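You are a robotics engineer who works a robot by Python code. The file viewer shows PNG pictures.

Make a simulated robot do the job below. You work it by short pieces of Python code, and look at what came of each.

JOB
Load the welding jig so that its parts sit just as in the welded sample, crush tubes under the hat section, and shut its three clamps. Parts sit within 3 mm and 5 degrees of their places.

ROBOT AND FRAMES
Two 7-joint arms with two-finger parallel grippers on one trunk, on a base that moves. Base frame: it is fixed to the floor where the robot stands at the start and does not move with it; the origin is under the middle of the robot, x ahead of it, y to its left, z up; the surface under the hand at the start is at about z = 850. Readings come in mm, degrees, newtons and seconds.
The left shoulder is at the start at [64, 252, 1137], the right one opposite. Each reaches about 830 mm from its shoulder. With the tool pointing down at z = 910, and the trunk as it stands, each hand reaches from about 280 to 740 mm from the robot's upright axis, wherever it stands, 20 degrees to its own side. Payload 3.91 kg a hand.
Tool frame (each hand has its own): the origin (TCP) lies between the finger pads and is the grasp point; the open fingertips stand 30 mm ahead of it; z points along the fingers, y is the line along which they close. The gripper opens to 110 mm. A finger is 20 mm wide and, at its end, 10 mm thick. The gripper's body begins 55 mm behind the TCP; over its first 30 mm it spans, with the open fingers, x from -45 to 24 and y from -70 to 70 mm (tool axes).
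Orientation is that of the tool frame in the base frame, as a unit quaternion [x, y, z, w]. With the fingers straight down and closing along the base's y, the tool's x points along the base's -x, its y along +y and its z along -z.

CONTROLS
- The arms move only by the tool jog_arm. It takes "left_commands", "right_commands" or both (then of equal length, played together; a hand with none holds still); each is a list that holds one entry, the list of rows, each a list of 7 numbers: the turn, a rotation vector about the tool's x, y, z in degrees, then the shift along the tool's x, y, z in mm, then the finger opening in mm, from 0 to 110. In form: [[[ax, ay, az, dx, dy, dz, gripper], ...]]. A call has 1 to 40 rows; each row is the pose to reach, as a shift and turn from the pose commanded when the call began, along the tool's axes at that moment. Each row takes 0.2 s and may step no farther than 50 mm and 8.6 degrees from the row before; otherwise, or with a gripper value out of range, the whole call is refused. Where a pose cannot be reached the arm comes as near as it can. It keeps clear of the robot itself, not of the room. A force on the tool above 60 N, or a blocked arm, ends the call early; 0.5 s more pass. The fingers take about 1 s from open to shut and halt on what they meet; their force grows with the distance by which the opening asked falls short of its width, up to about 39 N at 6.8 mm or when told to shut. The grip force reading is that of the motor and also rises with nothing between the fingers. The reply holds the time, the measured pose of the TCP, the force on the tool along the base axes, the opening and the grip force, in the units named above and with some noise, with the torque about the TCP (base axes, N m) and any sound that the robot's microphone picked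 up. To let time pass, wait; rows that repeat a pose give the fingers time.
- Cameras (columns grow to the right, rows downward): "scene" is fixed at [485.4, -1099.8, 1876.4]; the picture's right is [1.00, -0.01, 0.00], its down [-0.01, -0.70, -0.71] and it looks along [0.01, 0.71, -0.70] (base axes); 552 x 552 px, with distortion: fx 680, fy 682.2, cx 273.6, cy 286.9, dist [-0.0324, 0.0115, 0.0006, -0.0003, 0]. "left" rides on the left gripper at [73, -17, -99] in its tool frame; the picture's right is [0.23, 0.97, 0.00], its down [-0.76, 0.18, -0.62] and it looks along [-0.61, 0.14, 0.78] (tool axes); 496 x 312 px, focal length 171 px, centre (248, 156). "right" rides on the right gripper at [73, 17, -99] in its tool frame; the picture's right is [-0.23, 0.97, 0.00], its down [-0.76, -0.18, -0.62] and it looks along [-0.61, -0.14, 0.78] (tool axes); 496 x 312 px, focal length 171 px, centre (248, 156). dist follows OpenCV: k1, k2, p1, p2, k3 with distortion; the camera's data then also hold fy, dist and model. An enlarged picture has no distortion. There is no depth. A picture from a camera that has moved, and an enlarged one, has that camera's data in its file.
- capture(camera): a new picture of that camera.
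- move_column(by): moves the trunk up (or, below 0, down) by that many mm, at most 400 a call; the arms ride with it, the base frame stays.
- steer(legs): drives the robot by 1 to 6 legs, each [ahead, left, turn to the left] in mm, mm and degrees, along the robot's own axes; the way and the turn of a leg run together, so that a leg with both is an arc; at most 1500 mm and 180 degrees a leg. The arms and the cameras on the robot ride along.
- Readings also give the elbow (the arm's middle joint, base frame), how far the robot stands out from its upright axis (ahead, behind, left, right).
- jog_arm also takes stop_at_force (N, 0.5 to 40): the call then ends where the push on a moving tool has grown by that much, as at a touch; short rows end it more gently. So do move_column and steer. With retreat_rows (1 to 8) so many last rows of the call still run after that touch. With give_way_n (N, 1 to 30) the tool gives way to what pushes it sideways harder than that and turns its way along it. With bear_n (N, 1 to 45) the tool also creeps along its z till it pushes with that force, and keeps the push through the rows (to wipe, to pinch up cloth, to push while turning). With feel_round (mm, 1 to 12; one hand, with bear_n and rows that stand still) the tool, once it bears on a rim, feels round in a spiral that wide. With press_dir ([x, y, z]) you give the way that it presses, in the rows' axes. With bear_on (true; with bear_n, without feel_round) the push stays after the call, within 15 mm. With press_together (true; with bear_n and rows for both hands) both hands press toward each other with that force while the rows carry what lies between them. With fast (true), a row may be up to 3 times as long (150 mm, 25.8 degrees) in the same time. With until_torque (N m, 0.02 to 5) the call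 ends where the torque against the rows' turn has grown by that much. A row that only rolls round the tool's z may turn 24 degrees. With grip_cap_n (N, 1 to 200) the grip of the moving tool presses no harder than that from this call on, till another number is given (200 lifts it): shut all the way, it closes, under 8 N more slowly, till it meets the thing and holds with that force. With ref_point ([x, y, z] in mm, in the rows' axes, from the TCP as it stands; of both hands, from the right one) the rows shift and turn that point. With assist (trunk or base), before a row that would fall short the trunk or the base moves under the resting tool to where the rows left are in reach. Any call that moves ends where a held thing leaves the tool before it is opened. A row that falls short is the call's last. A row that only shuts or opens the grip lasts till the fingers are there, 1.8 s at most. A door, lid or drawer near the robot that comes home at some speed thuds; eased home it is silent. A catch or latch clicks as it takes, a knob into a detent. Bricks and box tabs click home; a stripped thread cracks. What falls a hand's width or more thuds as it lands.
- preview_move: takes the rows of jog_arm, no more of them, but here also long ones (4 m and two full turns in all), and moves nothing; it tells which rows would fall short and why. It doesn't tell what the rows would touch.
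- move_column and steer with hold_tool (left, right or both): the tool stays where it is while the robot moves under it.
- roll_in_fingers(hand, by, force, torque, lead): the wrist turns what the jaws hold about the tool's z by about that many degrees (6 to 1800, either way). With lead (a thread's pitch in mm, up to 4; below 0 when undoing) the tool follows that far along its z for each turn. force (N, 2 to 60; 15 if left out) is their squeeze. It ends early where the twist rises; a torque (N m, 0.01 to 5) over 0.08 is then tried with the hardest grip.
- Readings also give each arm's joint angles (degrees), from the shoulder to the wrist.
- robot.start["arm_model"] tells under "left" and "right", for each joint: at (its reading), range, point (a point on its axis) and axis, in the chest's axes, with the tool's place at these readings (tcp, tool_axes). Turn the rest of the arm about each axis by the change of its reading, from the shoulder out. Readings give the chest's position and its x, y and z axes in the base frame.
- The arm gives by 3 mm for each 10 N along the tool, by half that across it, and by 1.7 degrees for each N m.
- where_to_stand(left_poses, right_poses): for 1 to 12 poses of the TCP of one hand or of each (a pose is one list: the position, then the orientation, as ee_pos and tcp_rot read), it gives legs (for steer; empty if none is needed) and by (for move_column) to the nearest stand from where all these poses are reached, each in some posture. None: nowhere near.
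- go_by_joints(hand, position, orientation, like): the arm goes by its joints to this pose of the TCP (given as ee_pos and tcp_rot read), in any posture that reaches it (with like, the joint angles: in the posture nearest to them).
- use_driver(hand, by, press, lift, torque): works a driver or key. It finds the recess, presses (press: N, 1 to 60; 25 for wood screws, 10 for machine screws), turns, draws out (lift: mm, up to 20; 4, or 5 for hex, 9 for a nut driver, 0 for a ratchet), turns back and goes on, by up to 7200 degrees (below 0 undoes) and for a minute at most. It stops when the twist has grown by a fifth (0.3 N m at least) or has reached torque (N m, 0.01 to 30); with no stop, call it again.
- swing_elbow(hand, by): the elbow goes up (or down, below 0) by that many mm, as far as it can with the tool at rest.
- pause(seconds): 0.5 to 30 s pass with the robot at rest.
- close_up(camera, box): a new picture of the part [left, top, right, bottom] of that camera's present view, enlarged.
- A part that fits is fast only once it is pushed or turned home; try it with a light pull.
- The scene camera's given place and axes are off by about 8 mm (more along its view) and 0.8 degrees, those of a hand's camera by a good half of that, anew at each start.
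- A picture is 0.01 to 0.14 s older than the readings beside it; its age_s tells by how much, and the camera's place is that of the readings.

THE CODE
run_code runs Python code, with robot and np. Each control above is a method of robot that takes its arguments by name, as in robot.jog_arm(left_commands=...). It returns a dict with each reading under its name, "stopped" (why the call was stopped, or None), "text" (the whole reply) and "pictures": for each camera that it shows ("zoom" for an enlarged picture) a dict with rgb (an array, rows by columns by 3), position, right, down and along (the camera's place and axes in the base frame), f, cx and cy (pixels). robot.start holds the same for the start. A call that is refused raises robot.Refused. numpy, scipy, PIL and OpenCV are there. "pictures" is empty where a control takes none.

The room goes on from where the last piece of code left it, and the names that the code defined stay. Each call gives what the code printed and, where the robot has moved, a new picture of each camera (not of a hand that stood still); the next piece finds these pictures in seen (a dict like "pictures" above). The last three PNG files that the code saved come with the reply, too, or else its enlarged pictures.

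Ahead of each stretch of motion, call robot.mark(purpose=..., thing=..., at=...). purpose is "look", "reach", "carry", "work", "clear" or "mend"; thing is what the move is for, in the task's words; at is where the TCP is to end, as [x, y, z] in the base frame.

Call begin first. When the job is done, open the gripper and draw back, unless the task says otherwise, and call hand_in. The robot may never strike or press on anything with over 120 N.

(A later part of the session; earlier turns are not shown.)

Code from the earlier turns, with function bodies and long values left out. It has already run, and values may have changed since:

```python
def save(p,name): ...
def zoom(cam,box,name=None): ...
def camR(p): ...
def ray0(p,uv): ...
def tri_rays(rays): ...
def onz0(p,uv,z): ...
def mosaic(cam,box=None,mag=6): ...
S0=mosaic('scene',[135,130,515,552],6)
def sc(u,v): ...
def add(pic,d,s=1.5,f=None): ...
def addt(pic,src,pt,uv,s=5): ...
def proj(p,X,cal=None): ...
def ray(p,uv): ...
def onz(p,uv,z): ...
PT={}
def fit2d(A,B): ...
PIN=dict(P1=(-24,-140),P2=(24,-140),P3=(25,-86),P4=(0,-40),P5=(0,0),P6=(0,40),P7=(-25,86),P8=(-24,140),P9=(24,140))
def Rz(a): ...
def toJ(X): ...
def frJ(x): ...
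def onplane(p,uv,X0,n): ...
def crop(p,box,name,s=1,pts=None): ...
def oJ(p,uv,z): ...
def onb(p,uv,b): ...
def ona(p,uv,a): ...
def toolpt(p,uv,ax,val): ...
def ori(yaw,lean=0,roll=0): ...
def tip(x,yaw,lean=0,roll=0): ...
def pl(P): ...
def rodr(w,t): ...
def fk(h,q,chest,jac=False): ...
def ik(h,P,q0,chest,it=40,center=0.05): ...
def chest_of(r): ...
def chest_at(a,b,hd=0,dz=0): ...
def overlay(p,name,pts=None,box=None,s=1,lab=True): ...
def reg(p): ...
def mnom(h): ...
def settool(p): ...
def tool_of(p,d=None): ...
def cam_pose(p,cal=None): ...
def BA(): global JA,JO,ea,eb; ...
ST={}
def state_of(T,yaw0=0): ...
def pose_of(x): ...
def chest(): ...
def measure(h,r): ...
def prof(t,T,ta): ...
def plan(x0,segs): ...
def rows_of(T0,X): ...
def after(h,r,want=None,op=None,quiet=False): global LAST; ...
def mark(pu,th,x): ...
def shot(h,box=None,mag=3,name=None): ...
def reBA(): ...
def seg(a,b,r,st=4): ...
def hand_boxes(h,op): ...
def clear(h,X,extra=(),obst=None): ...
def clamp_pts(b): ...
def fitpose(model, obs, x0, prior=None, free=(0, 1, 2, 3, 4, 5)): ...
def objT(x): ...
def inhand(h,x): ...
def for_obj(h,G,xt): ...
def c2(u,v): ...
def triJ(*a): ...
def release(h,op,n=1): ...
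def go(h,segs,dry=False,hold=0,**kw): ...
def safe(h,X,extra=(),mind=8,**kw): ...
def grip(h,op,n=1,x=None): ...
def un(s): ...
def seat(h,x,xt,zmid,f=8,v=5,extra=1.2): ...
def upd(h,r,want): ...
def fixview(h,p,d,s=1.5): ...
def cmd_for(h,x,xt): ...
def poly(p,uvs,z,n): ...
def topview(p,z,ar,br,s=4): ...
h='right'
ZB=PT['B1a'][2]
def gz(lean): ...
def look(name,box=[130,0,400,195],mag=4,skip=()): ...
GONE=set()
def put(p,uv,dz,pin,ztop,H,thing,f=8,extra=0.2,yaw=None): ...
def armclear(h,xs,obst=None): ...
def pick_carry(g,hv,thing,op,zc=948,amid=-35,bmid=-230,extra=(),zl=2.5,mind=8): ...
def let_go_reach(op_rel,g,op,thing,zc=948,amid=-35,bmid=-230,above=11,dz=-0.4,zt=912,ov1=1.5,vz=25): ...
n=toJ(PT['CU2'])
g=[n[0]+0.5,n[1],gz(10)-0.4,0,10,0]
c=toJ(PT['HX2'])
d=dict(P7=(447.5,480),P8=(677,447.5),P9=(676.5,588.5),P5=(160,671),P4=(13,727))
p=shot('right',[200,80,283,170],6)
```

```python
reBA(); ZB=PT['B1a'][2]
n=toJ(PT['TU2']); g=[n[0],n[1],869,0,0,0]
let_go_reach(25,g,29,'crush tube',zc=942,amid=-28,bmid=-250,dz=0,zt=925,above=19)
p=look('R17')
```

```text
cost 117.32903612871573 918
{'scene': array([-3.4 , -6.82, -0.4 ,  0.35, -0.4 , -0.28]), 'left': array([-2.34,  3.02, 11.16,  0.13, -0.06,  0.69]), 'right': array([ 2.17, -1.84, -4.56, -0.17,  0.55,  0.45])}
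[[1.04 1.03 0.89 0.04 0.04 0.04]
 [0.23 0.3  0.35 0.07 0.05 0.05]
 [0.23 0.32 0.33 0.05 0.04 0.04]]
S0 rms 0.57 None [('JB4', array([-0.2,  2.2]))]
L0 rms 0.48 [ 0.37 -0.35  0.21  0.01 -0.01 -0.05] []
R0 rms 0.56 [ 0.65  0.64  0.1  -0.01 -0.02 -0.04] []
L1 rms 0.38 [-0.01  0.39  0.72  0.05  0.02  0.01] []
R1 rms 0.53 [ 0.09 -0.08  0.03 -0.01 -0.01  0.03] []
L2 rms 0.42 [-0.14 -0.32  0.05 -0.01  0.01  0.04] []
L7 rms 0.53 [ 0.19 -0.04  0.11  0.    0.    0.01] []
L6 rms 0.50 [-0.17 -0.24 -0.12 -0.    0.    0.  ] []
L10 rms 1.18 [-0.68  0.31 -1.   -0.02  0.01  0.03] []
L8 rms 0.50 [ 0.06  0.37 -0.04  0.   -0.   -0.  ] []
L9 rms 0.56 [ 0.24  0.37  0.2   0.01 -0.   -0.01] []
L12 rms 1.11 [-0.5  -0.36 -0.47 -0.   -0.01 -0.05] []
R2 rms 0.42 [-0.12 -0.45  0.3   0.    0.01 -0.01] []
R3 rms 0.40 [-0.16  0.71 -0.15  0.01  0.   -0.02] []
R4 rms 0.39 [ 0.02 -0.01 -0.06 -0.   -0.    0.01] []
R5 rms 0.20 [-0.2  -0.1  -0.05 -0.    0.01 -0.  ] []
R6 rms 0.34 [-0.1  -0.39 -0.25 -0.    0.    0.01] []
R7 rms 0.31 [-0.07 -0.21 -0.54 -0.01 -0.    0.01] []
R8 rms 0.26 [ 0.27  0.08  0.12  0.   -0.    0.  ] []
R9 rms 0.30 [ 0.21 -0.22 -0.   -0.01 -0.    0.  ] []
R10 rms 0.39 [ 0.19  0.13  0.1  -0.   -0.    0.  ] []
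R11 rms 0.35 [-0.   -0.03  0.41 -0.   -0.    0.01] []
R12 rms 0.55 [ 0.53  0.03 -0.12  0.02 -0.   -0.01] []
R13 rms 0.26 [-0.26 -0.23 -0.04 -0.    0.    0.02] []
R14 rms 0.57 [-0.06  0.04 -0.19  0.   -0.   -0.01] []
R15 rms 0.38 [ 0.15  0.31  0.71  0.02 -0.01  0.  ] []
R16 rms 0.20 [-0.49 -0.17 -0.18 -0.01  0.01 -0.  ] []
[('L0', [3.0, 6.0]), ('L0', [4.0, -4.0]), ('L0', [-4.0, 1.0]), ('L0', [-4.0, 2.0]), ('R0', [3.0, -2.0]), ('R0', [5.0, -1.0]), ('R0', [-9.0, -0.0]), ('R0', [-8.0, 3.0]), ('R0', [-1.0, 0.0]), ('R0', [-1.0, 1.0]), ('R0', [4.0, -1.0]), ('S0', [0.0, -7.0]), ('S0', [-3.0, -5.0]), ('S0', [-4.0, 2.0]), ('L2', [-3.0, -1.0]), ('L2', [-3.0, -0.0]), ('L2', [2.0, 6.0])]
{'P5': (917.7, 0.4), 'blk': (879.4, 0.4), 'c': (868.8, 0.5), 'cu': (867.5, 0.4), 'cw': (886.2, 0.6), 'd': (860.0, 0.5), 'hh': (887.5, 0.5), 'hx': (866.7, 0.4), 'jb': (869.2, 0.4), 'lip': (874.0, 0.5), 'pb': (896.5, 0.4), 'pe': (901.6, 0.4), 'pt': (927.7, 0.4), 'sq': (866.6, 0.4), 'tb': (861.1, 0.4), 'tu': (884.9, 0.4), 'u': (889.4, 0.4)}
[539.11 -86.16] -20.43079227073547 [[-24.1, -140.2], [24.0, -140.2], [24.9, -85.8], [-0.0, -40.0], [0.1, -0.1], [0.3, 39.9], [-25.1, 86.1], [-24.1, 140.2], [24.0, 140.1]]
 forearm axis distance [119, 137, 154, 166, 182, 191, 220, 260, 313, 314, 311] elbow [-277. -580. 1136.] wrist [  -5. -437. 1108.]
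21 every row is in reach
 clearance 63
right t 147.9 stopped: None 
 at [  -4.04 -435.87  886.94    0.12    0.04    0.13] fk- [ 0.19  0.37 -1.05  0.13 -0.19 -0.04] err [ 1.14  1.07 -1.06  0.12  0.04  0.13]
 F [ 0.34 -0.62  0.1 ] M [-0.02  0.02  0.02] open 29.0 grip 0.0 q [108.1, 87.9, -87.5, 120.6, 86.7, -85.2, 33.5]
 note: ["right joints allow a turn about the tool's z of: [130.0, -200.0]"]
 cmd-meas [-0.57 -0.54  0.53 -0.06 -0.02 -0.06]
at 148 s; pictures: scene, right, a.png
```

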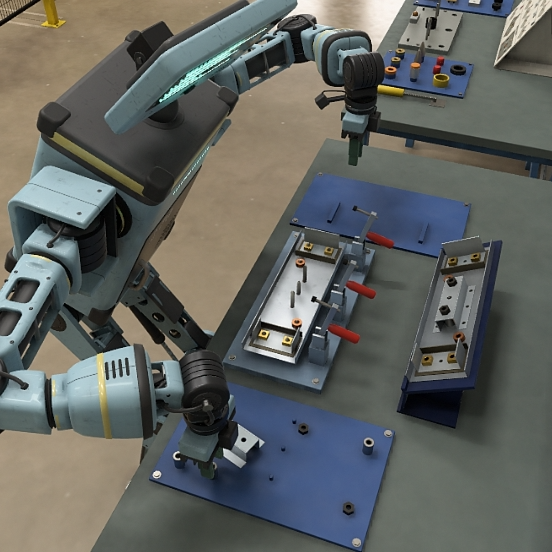

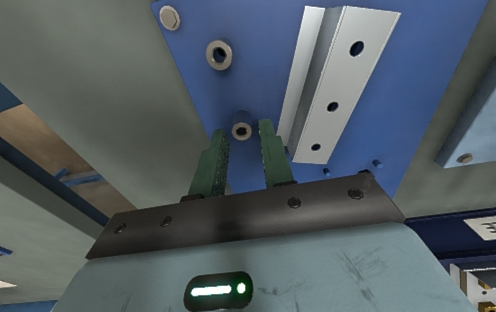

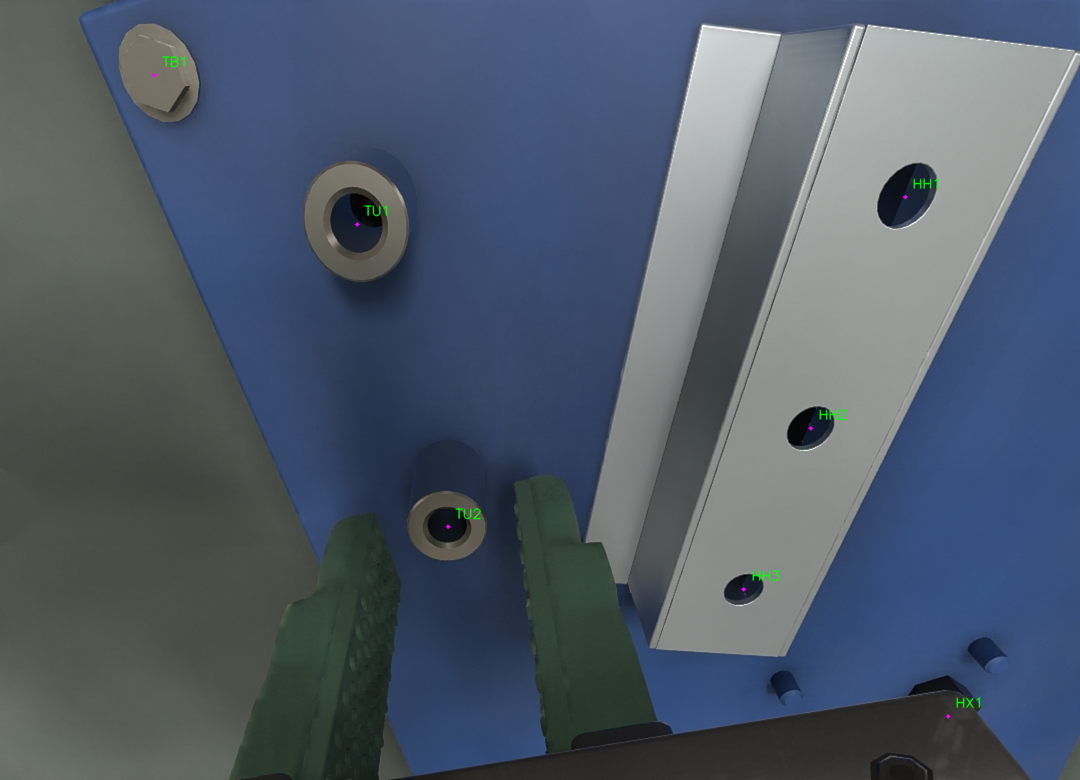

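```python
d=dict(TU2=(447,526.5),TU1=(357,224),HH1=(907.5,196),HH2=(810.5,428.5),HH3=(743.5,589.5)); add('R17',d,1.2); fixview(h,p,d)
ZT=PT['TU1'][2]; HT=27.3
pick_carry(g,[0,40,955,0,0,0],'crush tube',29,zc=962,amid=-10,bmid=-200); GONE.add('TU2')
p=look('R18',[60,0,400,195]); S8=shot('scene',[262,200,354,292],6); overlay(S8,'b.png',{n:PT[n] for n in PIN},s=1.5)
```

```text
view [ 0.04 -0.07 -0.31 -0.01 -0.    0.01] [ 0.59  0.02 -0.17 -0.18 -0.81  0.29  0.49 -0.27  0.16 -0.07]
 forearm axis distance [309, 306, 306, 307, 319, 322, 262, 209, 176, 167, 155, 147, 143] elbow [  12. -267. 1149.] wrist [   0.   40. 1175.]
25 every row is in reach
 clearance 37
right t 153.6 stopped: None 
 at [  1.27  40.12 956.25  -0.13  -0.03  -0.21] fk- [ 1.3  -0.33 -0.51  0.01 -0.1   0.01] err [ 1.27  0.12  1.25 -0.13 -0.03 -0.21]
 F [ 0.7  -1.02 -0.1 ] M [-0.04 -0.05  0.02] open 15.7 grip 38.6 q [121.8, 9.5, -88.9, 105.5, 95.6, -90.3, 97.1]
 note: ["right joints allow a turn about the tool's z of: [70.0, -270.0]"]
 cmd-meas [-0.63 -0.06 -0.62  0.06  0.02  0.1 ]
at 154 s; pictures: scene, right, a.png, b.png
```

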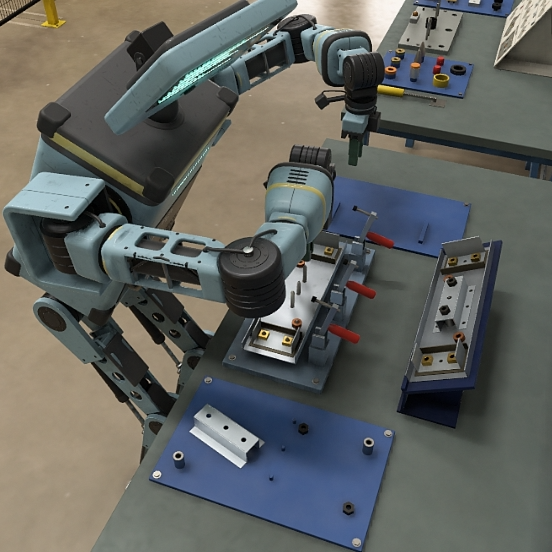

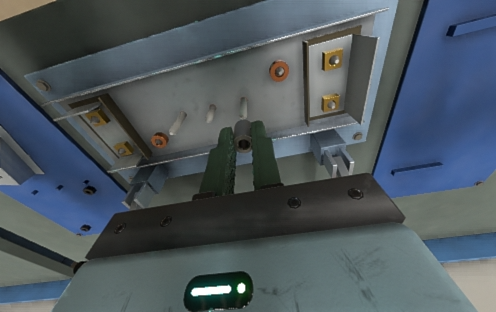

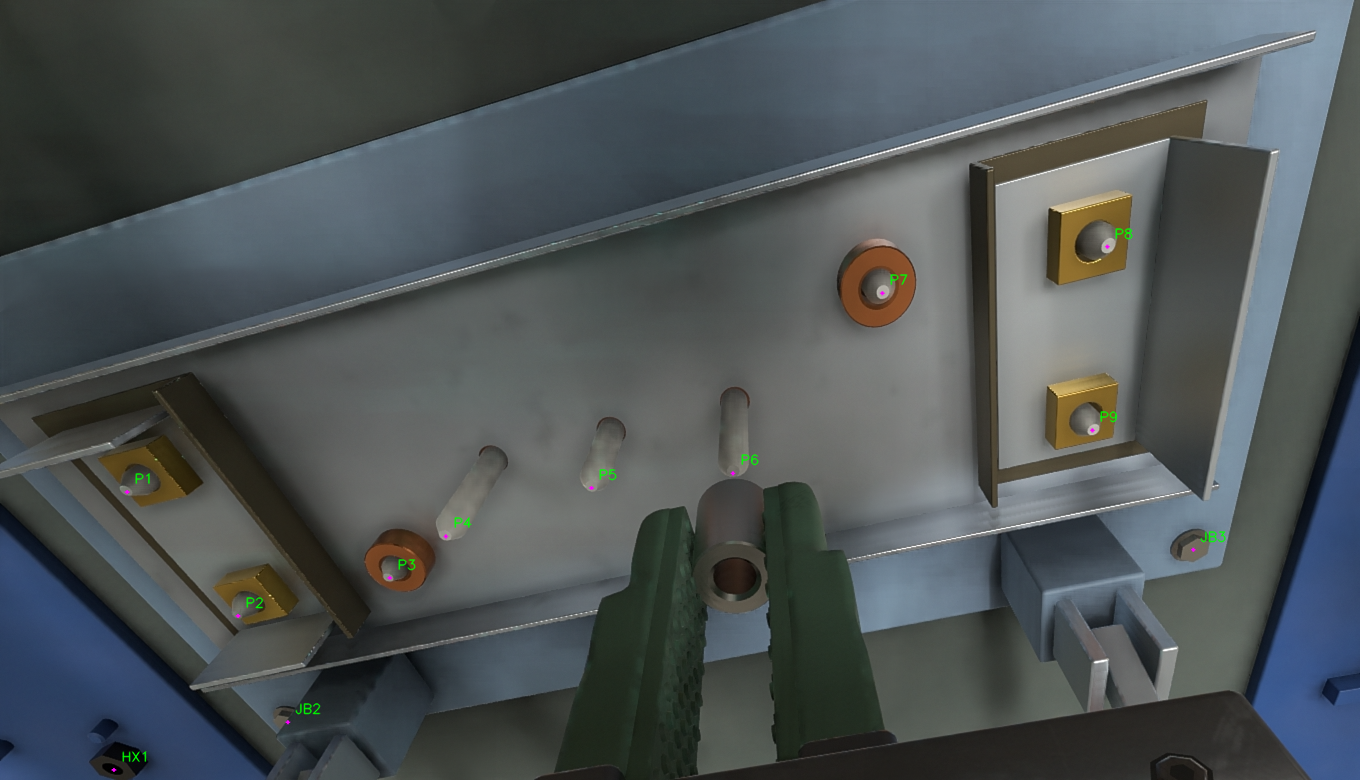

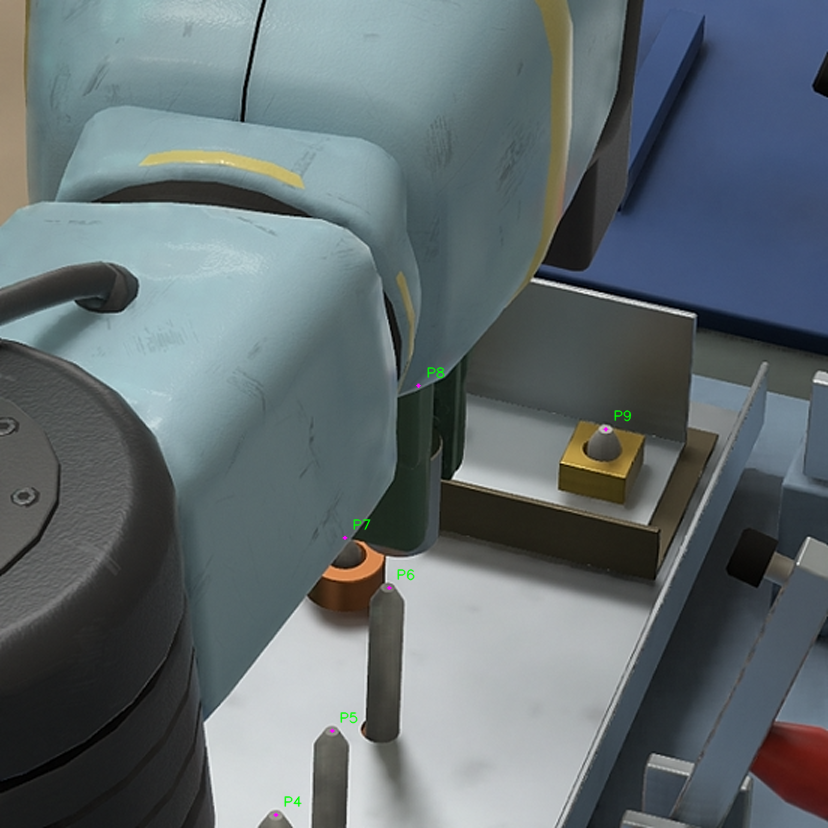

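```python
d=dict(P7=(883,292),P8=(1108,245.5),P9=(1093,429.5),P5=(591,487),P4=(445,536),P6=(733.5,471),P3=(389,577),P1=(126.5,491)); add('R18',d,1.2); fixview(h,p,d)
def tube_tilt(p,top,rim,dz):
    t=oJ(p,top,ST[h][2]+dz); b=oJ(p,rim,t[2]-HT); c=toJ(cam_pose(p)[0]); u=(c-b)[:2]; u/=np.linalg.norm(u); e=b[:2]-9*u-t[:2]; print(' tube foot minus top',e); return e
e=tube_tilt(p,(734.5,578),(735,479),ZT-g[2]); assert abs(e[0])<1.2
put(p,(734.5,578),ZT-g[2],'P6',ZB+2+HT,HT,'crush tube',extra=0.4)
p=shot('right',[200,80,283,190],6); overlay(p,'a.png',{n:PT[n] for n in PIN},s=1.2)
```

```text
view [ 0.1  -0.23 -0.11 -0.   -0.    0.  ] [-0.29 -0.03 -0.06 -0.17 -0.12 -0.09  0.2  -0.09  0.35 -0.36 -0.37  0.87  0.22 -0.01 -0.08 -0.01]
 tube foot minus top [ 0.33 -0.17]
 part [  2.35  40.01 972.03] pin [  0.31  39.9  927.68] off tip [ 0.91  0.08 15.89]
 to [ -0.6   39.83 892.45  -0.12  -0.03  -0.21]
right t 156.9 stopped: None 
 at [ -1.21  39.89 892.99  -0.07  -0.05  -0.22] fk- [ 0.74  0.37 -0.26  0.06 -0.04 -0.01] err [-0.6   0.06  0.53  0.05 -0.02 -0.01]
 F [ 0.77 -0.35 -1.8 ] M [-0.   -0.04  0.02] open 15.7 grip 38.8 q [115.9, 9.3, -93.9, 106.2, 88.3, -86.1, 97.9]
 note: ["right joints allow a turn about the tool's z of: [70.0, -270.0]"]
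 cmd-meas [ 0.3  -0.03 -0.27 -0.02  0.01  0.01]
at 157 s; pictures: scene, right, a.png
```

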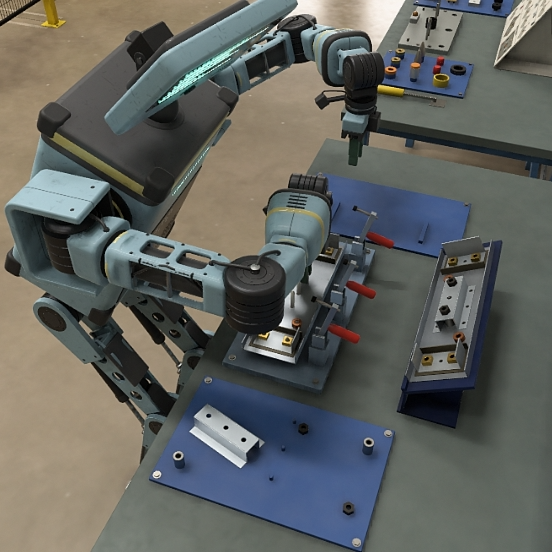

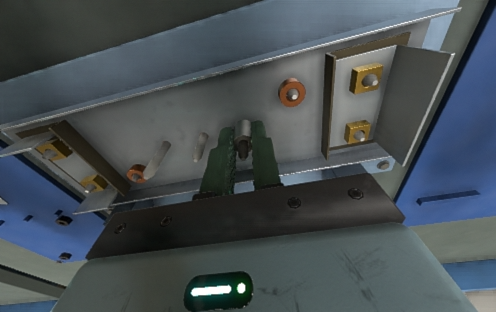

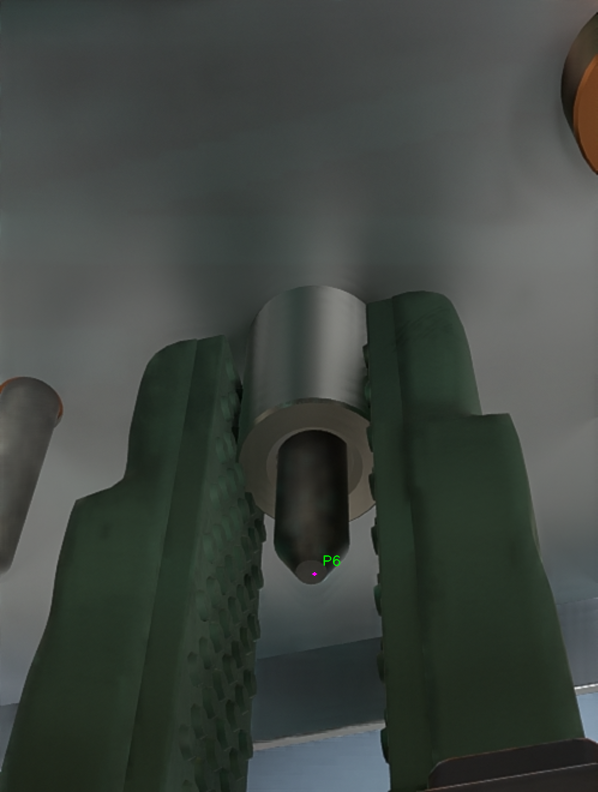

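```python
n=toJ(PT['TU1']); g=[n[0],n[1],869,0,0,0]
let_go_reach(26,g,29.5,'crush tube',zc=947,amid=-35,bmid=-250,dz=-0.3,zt=922,above=19,ov1=1.2)
p=look('R19')
```

```text
forearm axis distance [113, 134, 151, 158, 165, 187, 235, 296, 338, 332] elbow [-337. -583. 1137.] wrist [ -66. -437. 1110.]
20 every row is in reach
 clearance 40
chest moved [ 219.    35.7 1145. ]
right t 161.6 stopped: None 
 at [ -66.56 -435.78  889.6    -0.09   -0.     -0.02] fk- [ 0.3  -0.89  0.36  0.03  0.03  0.04] err [-0.36  1.67  1.6  -0.09 -0.   -0.02]
 F [0.19 0.07 1.  ] M [ 0.04  0.01 -0.01] open 29.5 grip 0.1 q [111.5, 98.8, -90.5, 131.8, 86.7, -85.1, 34.1]
 note: ["right joints allow a turn about the tool's z of: [130.0, -200.0]"]
 cmd-meas [ 0.18 -0.83 -0.8   0.04  0.    0.01]
at 162 s; pictures: scene, right, a.png
```

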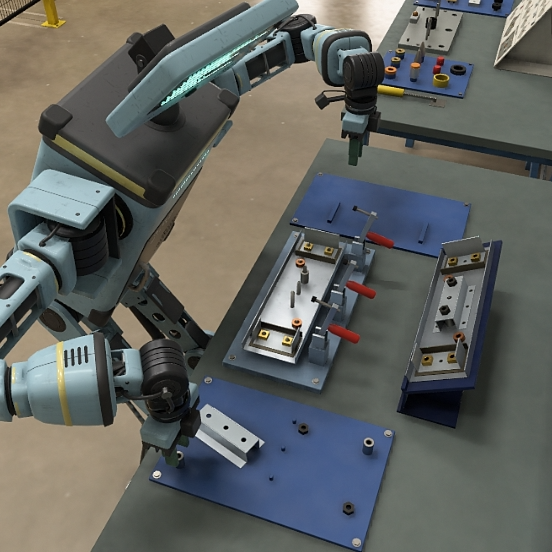

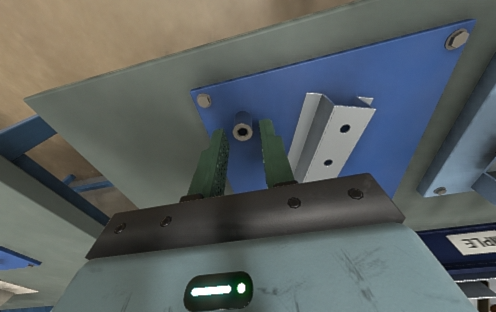

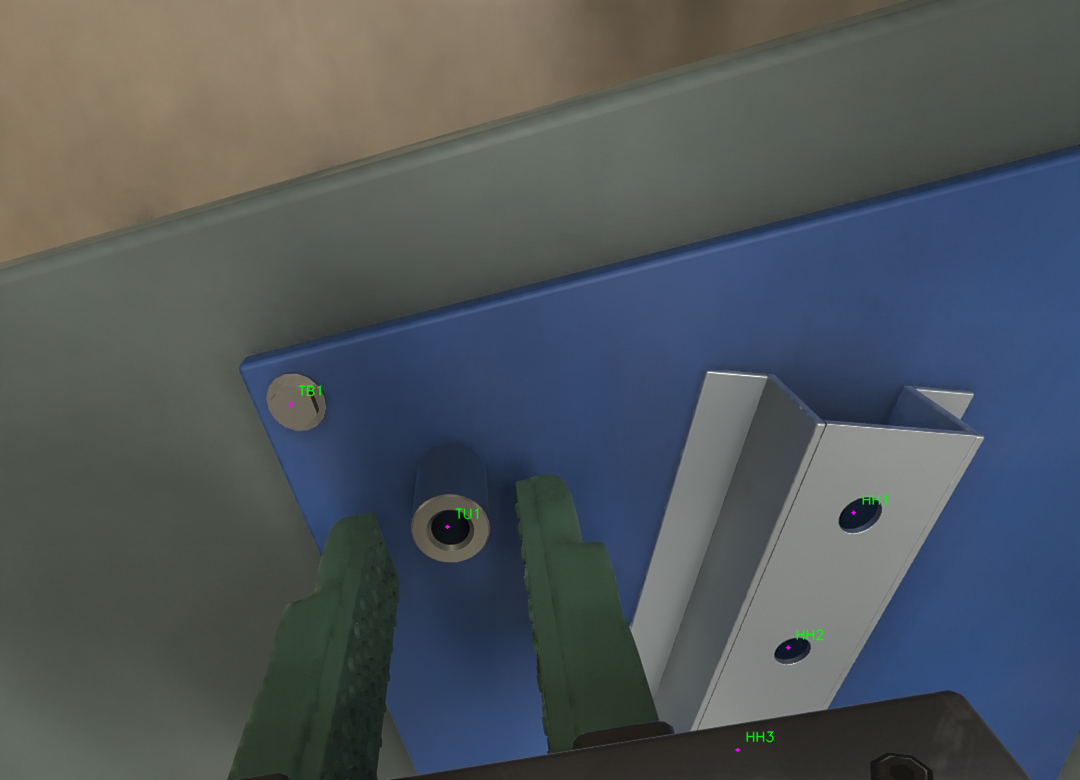

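```python
d=dict(TU1=(451,529),HH1=(860,515.5),HH2=(792.5,650.5)); add('R19',d,1.2); fixview(h,p,d)
pick_carry(g,[-0.5,0,945,0,0,0],'crush tube',29.5,zc=956,amid=-25,bmid=-200); GONE.add('TU1')
p=look('R20',[60,0,400,195])
```

```text
view [-0.69 -0.62 -0.77 -0.02  0.02  0.  ] [-0.01 -0.07 -1.04 -0.41 -0.2  -0.46]
 forearm axis distance [330, 327, 327, 327, 340, 331, 264, 208, 174, 163, 151, 143] elbow [   8. -308. 1146.] wrist [  -0.    0. 1166.]
24 every row is in reach
 clearance 39
chest moved [ 217.8   36.1 1148.6]
right t 167.2 stopped: None 
 at [ -0.86   0.43 944.17   0.04  -0.05  -0.02] fk- [ 0.36 -0.75  0.98 -0.1  -0.05  0.06] err [-0.36  0.43 -0.83  0.04 -0.05 -0.02]
 F [ 0.06  0.13 -0.1 ] M [ 0.   -0.03  0.  ] open 16.4 grip 38.5 q [120.3, 16.3, -89.3, 112.1, 94.1, -90.3, 96.8]
 note: ["right joints allow a turn about the tool's z of: [70.0, -260.0]"]
 cmd-meas [ 0.18 -0.21  0.42 -0.02  0.02  0.01]
at 167 s; pictures: scene, right, a.png
```

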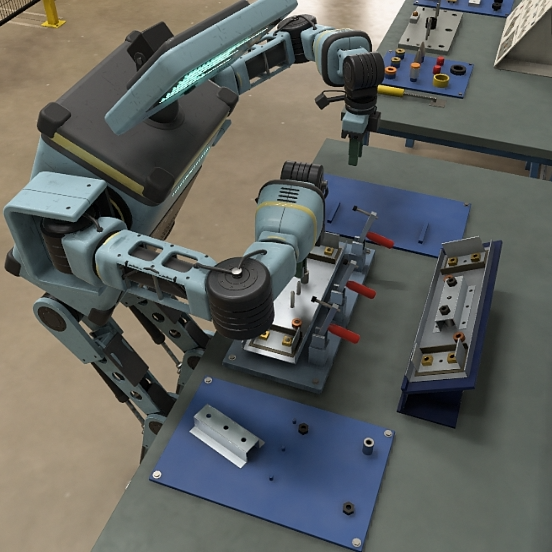

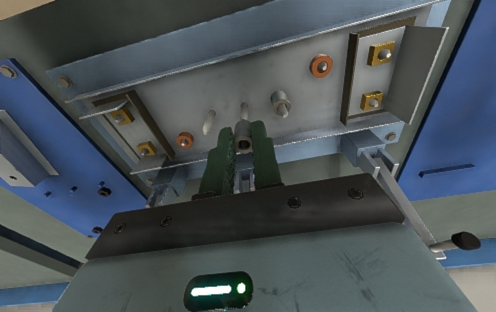

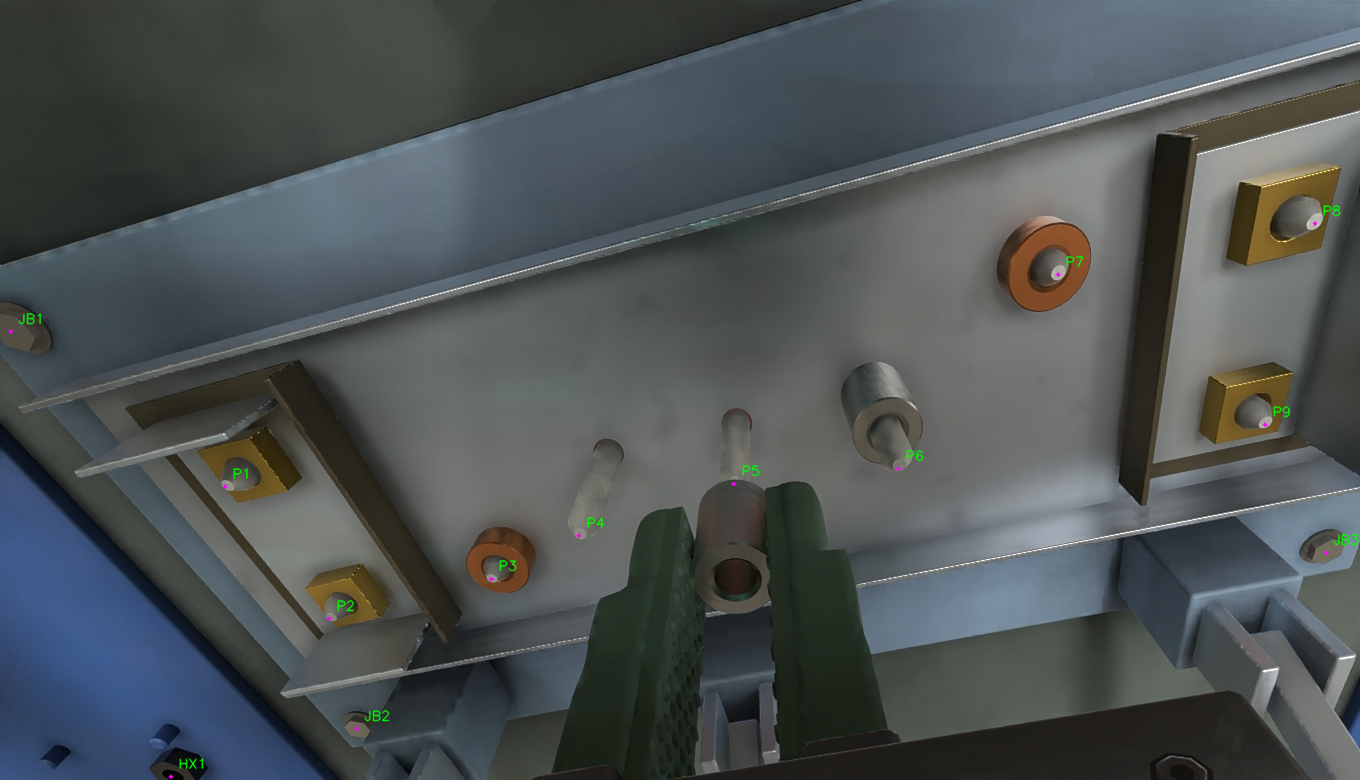

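```python
d=dict(P7=(1058.5,272.5),P8=(1314,221),P9=(1265.5,422.5),P4=(580.5,533.5),P6=(899.5,465),P3=(492.5,577.5),P1=(227.5,485.5)); add('R20',d,1.2); fixview(h,p,d)
e=tube_tilt(p,(735,579),(736,480),ZT-g[2]); assert abs(e[0])<1.2
put(p,(735,579),ZT-g[2],'P5',ZB+2+HT,HT,'crush tube',extra=0.6)
p=shot('right',[200,80,310,190],6); overlay(p,'a.png',{n:PT[n] for n in PIN},s=1.2)
```

```text
view [-0.04 -0.4   0.52  0.01  0.   -0.03] [-0.04  0.02  0.64  0.24 -0.21 -0.01 -0.28 -0.03 -0.29  0.93  0.   -0.12 -0.45 -0.46]
 tube foot minus top [ 0.34 -0.16]
 part [  0.42   0.21 960.58] pin [  0.06  -0.09 917.75] off tip [ 1.18  0.17 15.89]
 to [ -1.12  -0.26 892.25   0.01  -0.05  -0.02]
right t 170.0 stopped: None 
 at [ -0.69  -0.04 892.39  -0.15  -0.08  -0.04] fk- [-0.22  0.89  2.05  0.23  0.08 -0.  ] err [ 0.43  0.21  0.14 -0.16 -0.03 -0.02]
 F [-0.38 -1.85  0.5 ] M [-0.03  0.04  0.01] open 16.4 grip 38.8 q [116.2, 16.0, -94.1, 112.1, 88.1, -86.2, 97.0]
 note: ["right joints allow a turn about the tool's z of: [70.0, -260.0]"]
 cmd-meas [-0.22 -0.11 -0.07  0.08  0.01  0.01]
at 170 s; pictures: scene, right, a.png
```

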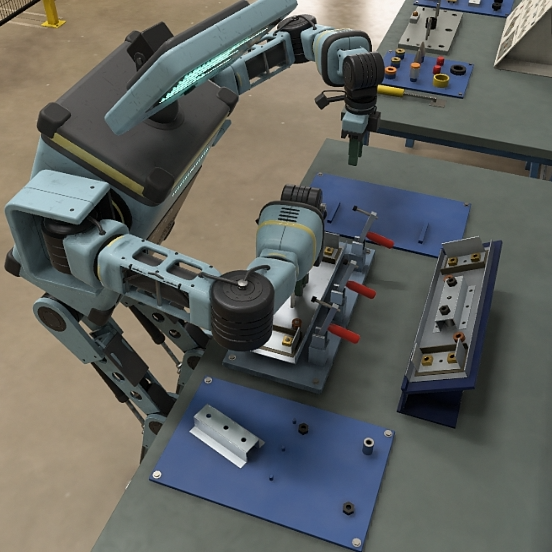

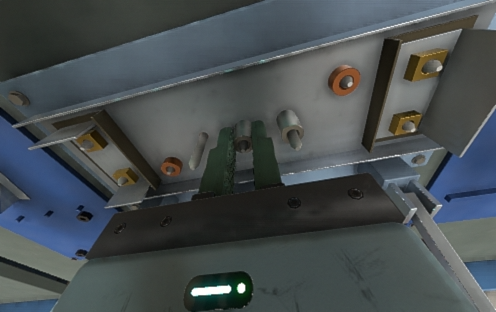

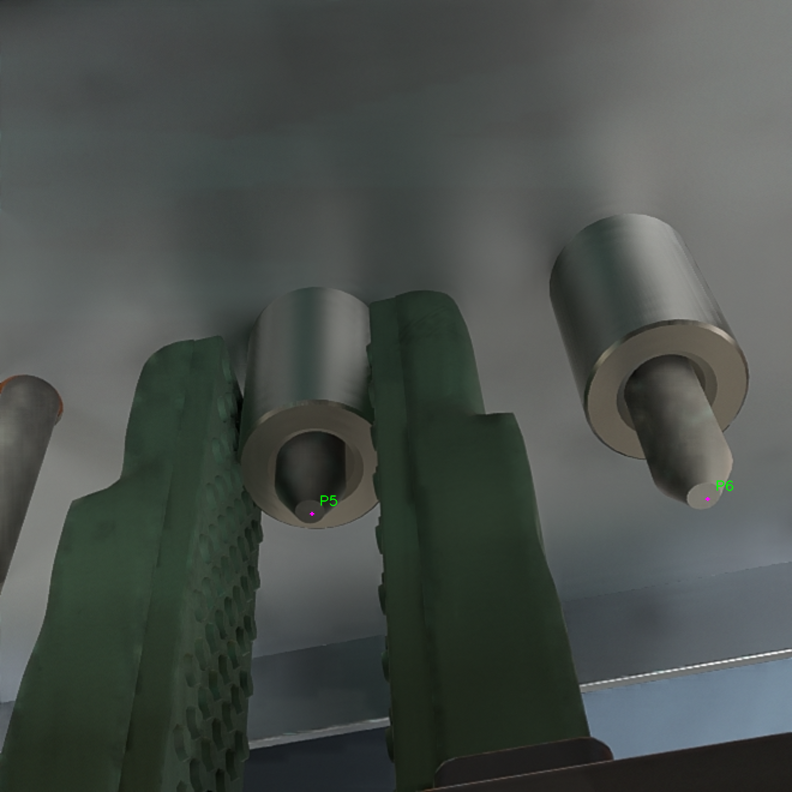

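```python
print([oJ(S0,sc(*uv),858) for uv in [(1249,1335),(1528,1413)]])
n=toJ(PT['TU3']); g=[n[0],n[1],869,0,0,0]
let_go_reach(25,g,29.5,'crush tube',zc=947,amid=-5,bmid=-270,dz=-0.3,zt=922,above=19,ov1=1.2)
p=look('R21')
```

```text
[array([ 257.28, -201.29,  858.  ]), array([ 363.37, -200.34,  858.  ])]
 forearm axis distance [114, 134, 153, 156, 158, 188, 188, 196, 220, 215, 210] elbow [ -48. -440. 1128.] wrist [ 228. -303. 1108.]
21 every row is in reach
 clearance 24
right t 174.8 stopped: None 
 at [ 230.31 -303.81  888.7     0.02    0.01   -0.05] fk- [-0.87 -0.24  0.29 -0.07  0.01  0.09] err [ 2.09 -1.2   0.7   0.02  0.01 -0.05]
 F [0.04 0.76 0.4 ] M [-0.01 -0.05  0.  ] open 29.7 grip 0.1 q [113.5, 40.7, -90.3, 71.4, 88.5, -87.1, 31.7]
 note: ["right joints allow a turn about the tool's z of: [140.0, -200.0]"]
 cmd-meas [-1.04  0.6  -0.35 -0.01 -0.    0.03]
at 175 s; pictures: scene, right, a.png
```

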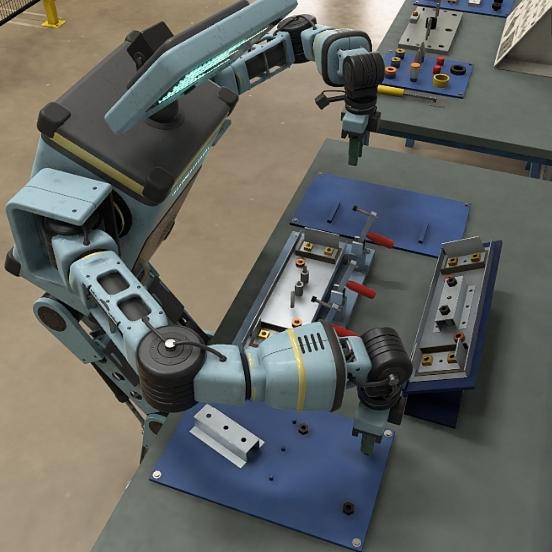

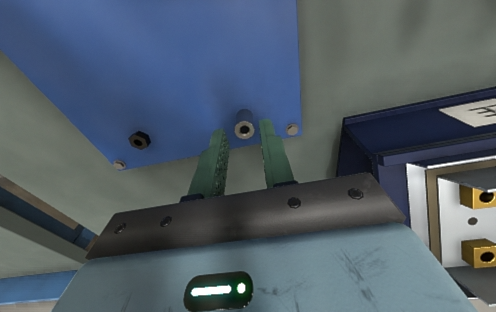

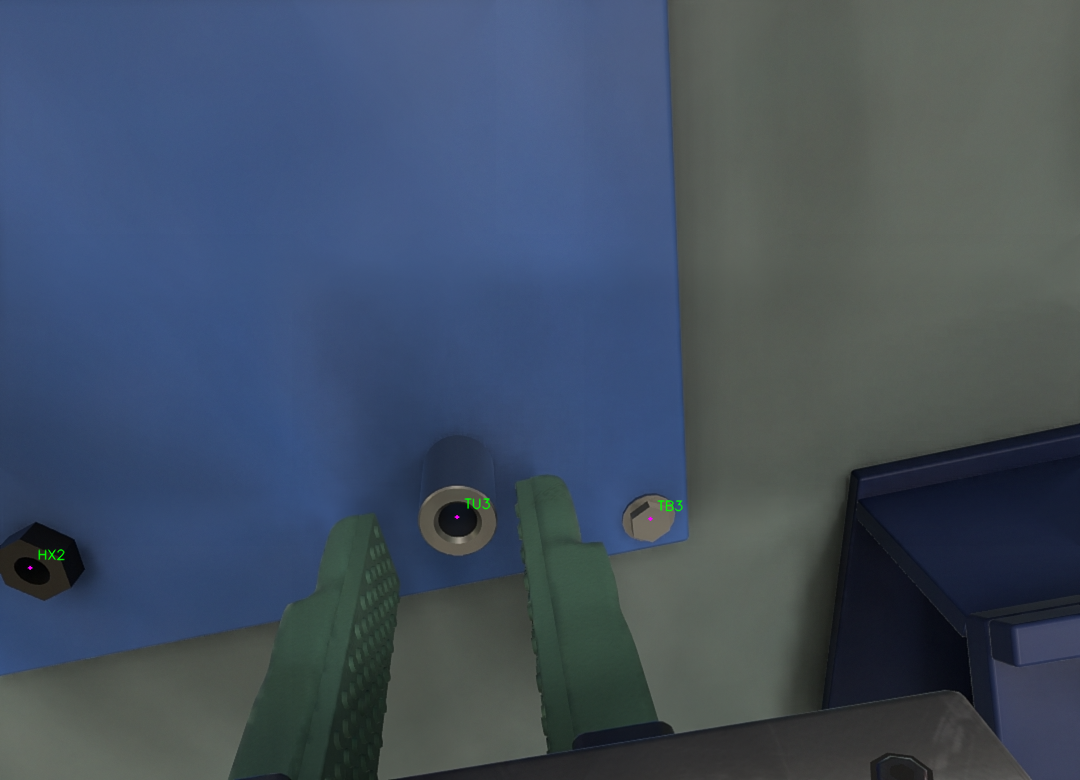

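```python
d=dict(TU3=(458,522),HX2=(32,571),TB3=(652,523)); add('R21',d,1.2); fixview(h,p,d)
g[0]+=0.5
pick_carry(g,[-0.8,-40,956,0,0,0],'crush tube',29.5,zc=960,amid=-10,bmid=-270); GONE.add('TU3')
p=look('R22',[60,0,400,195])
```

```text
view [-0.92  0.17 -0.47 -0.    0.01 -0.  ] [ 0.17 -0.7  -0.29 -0.05 -0.51 -0.65]
 forearm axis distance [210, 203, 202, 203, 224, 238, 214, 203, 195, 169, 165, 160] elbow [  -4. -348. 1166.] wrist [  -1.  -40. 1177.]
24 every row is in reach
 clearance 33
right t 180.1 stopped: None 
 at [  1.27 -38.23 955.22   0.    -0.06   0.03] fk- [-0.46 -0.83  0.32  0.    0.06  0.04] err [ 2.07  1.77 -0.78  0.   -0.06  0.03]
 F [-0.83 -0.63  0.6 ] M [-0.03 -0.    0.  ] open 16.6 grip 39.0 q [121.4, 23.1, -88.6, 116.8, 95.5, -91.0, 94.7]
 note: ["right joints allow a turn about the tool's z of: [80.0, -260.0]"]
 cmd-meas [-1.03 -0.88  0.39 -0.    0.03 -0.01]
at 180 s; pictures: scene, right, a.png
```

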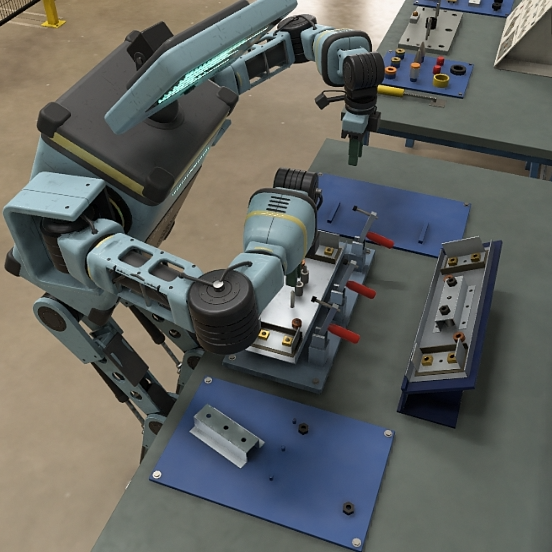

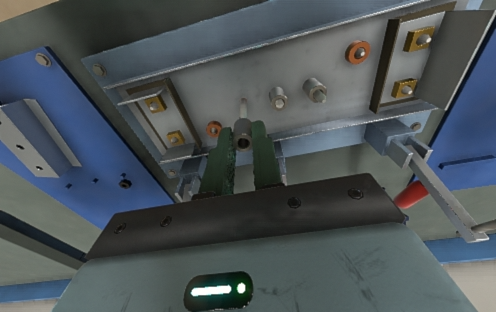

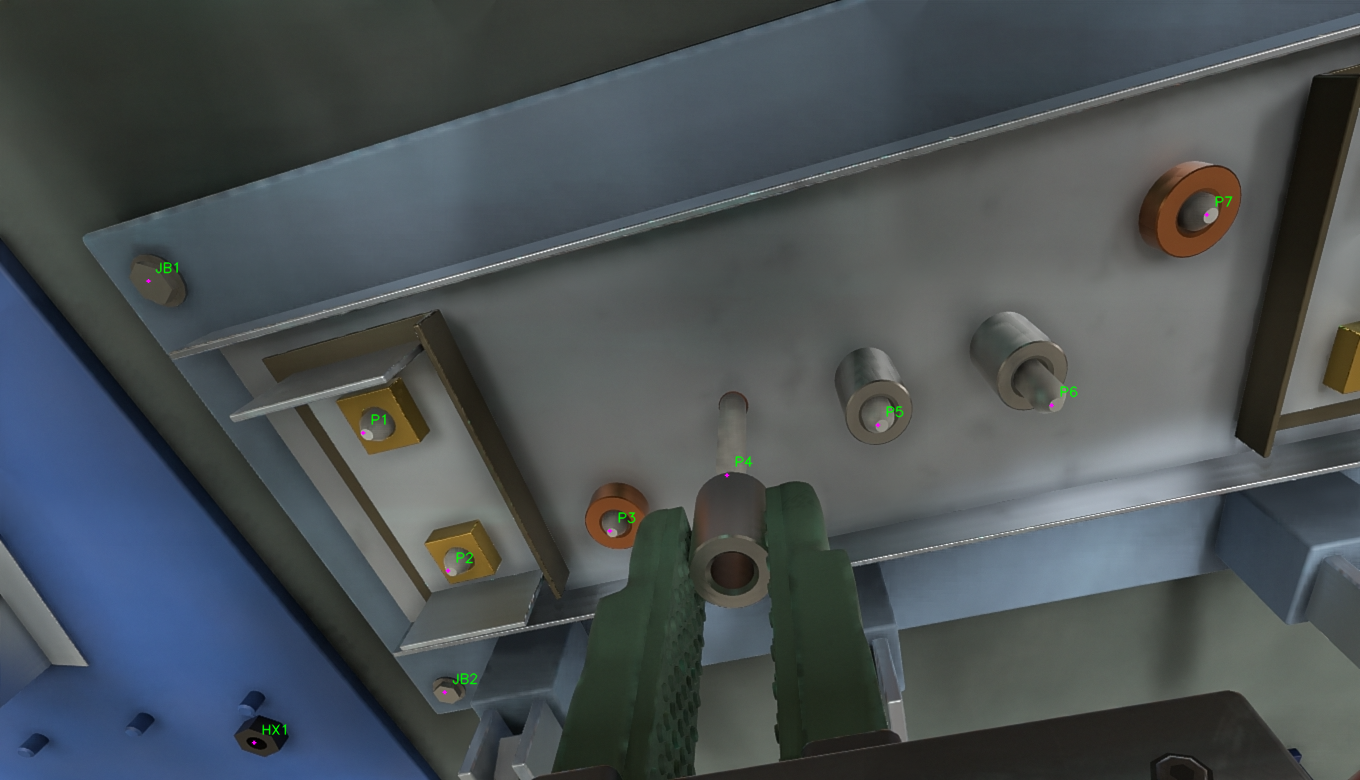

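```python
d=dict(P7=(1210.5,215.5),P5=(881.5,425.5),P6=(1056,405),P3=(612,532),P1=(366.5,434.5),P2=(450.5,572)); add('R22',d,1.2); fixview(h,p,d)
e=tube_tilt(p,(732.5,571),(733,472),ZT-g[2]); assert abs(e[0])<1.2
put(p,(732.5,571),ZT-g[2],'P4',ZB+2+HT,HT,'crush tube',extra=0.6)
p=shot('right',[200,70,340,190],6); overlay(p,'a.png',{n:PT[n] for n in PIN},s=1.2)
```

```text
view [-0.66 -0.64 -0.28 -0.    0.02 -0.02] [-0.11 -0.22 -0.31  0.22 -0.6   0.69  0.19 -0.34 -0.43 -0.62 -0.11 -0.49]
 tube foot minus top [ 0.25 -0.46]
 part [  0.   -38.9  970.83] pin [ -0.03 -40.02 927.68] off tip [-0.86  0.17 15.89]
 to [  0.83 -40.19 892.25  -0.02  -0.07   0.03]
right t 183.4 stopped: None 
 at [  1.35 -40.63 892.42  -0.05   0.01   0.08] fk- [-0.64  0.27  0.24 -0.04  0.   -0.1 ] err [ 0.51 -0.44  0.16 -0.03  0.08  0.04]
 F [ 2.89  0.54 -0.6 ] M [ 0.01 -0.03  0.02] open 16.6 grip 39.3 q [115.9, 23.3, -94.3, 117.2, 87.4, -86.2, 95.0]
 note: ["right joints allow a turn about the tool's z of: [80.0, -260.0]"]
 cmd-meas [-0.26  0.22 -0.08  0.01 -0.04 -0.02]
at 183 s; pictures: scene, right, a.png
```

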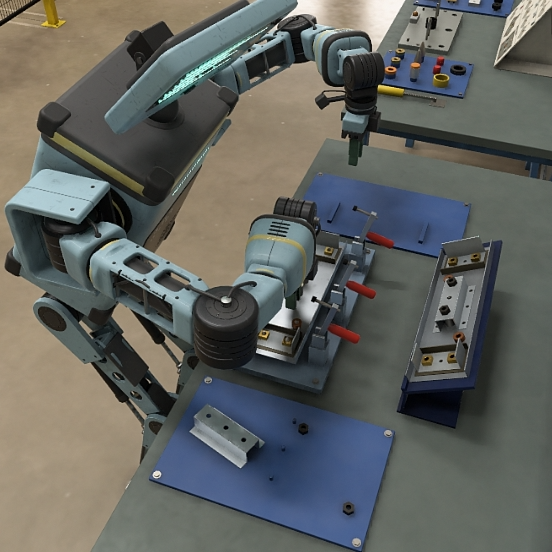

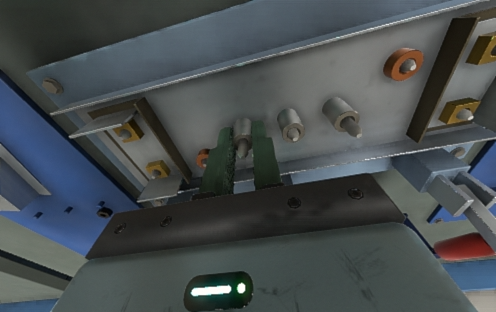

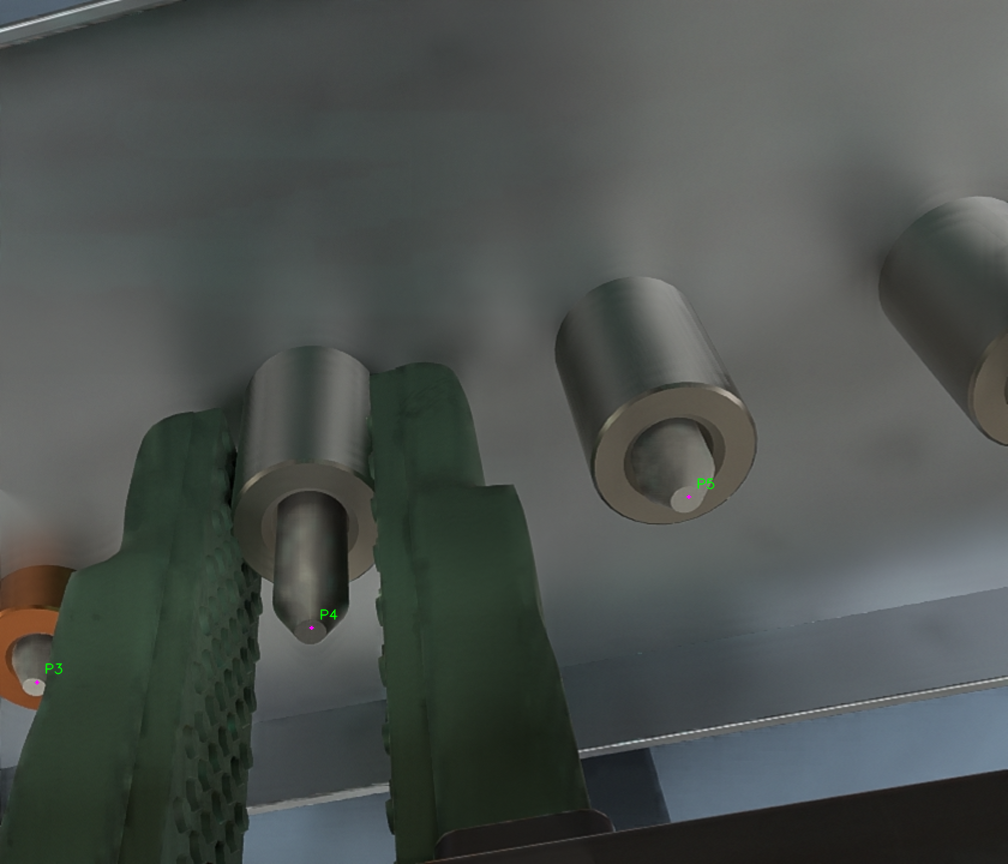

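```python
n=toJ(PT['HH2']); dd=toJ(PT['HH3'])-toJ(PT['HH1']); yw=np.degrees(np.arctan2(dd[1],dd[0])); print(n,yw)
g=[n[0],n[1],868,yw,0,0]
let_go_reach(25,g,48,'hat section',zc=945,amid=-8,bmid=-200,dz=-0.3,zt=928,above=23,ov1=1.2)
p=look('R23'); S8=shot('scene',[245,220,375,370],6); overlay(S8,'b.png',{},s=1)
```

```text
[ -11.91 -360.01  887.47] -17.977997397783405
 forearm axis distance [113, 134, 153, 154, 167, 205, 252, 248, 244] elbow [-235. -572. 1136.] wrist [ -12. -360. 1111.]
17 every row is in reach
 clearance 25
right t 187.5 stopped: None 
 at [ -11.97 -359.33  891.74  -17.66    0.11    0.1 ] fk- [-0.13 -0.06 -0.27  0.02 -0.08  0.08] err [-0.05  0.67  0.74  0.32  0.11  0.1 ]
 F [-0.43  0.59  0.3 ] M [0. 0. 0.] open 47.5 grip 0.0 q [113.7, 80.8, -92.7, 129.1, 86.1, -86.2, 67.0]
 note: ["right joints allow a turn about the tool's z of: [100.0, -240.0]"]
 cmd-meas [ 0.03 -0.34 -0.37 -0.15 -0.05 -0.05]
at 188 s; pictures: scene, right, a.png, b.png
```

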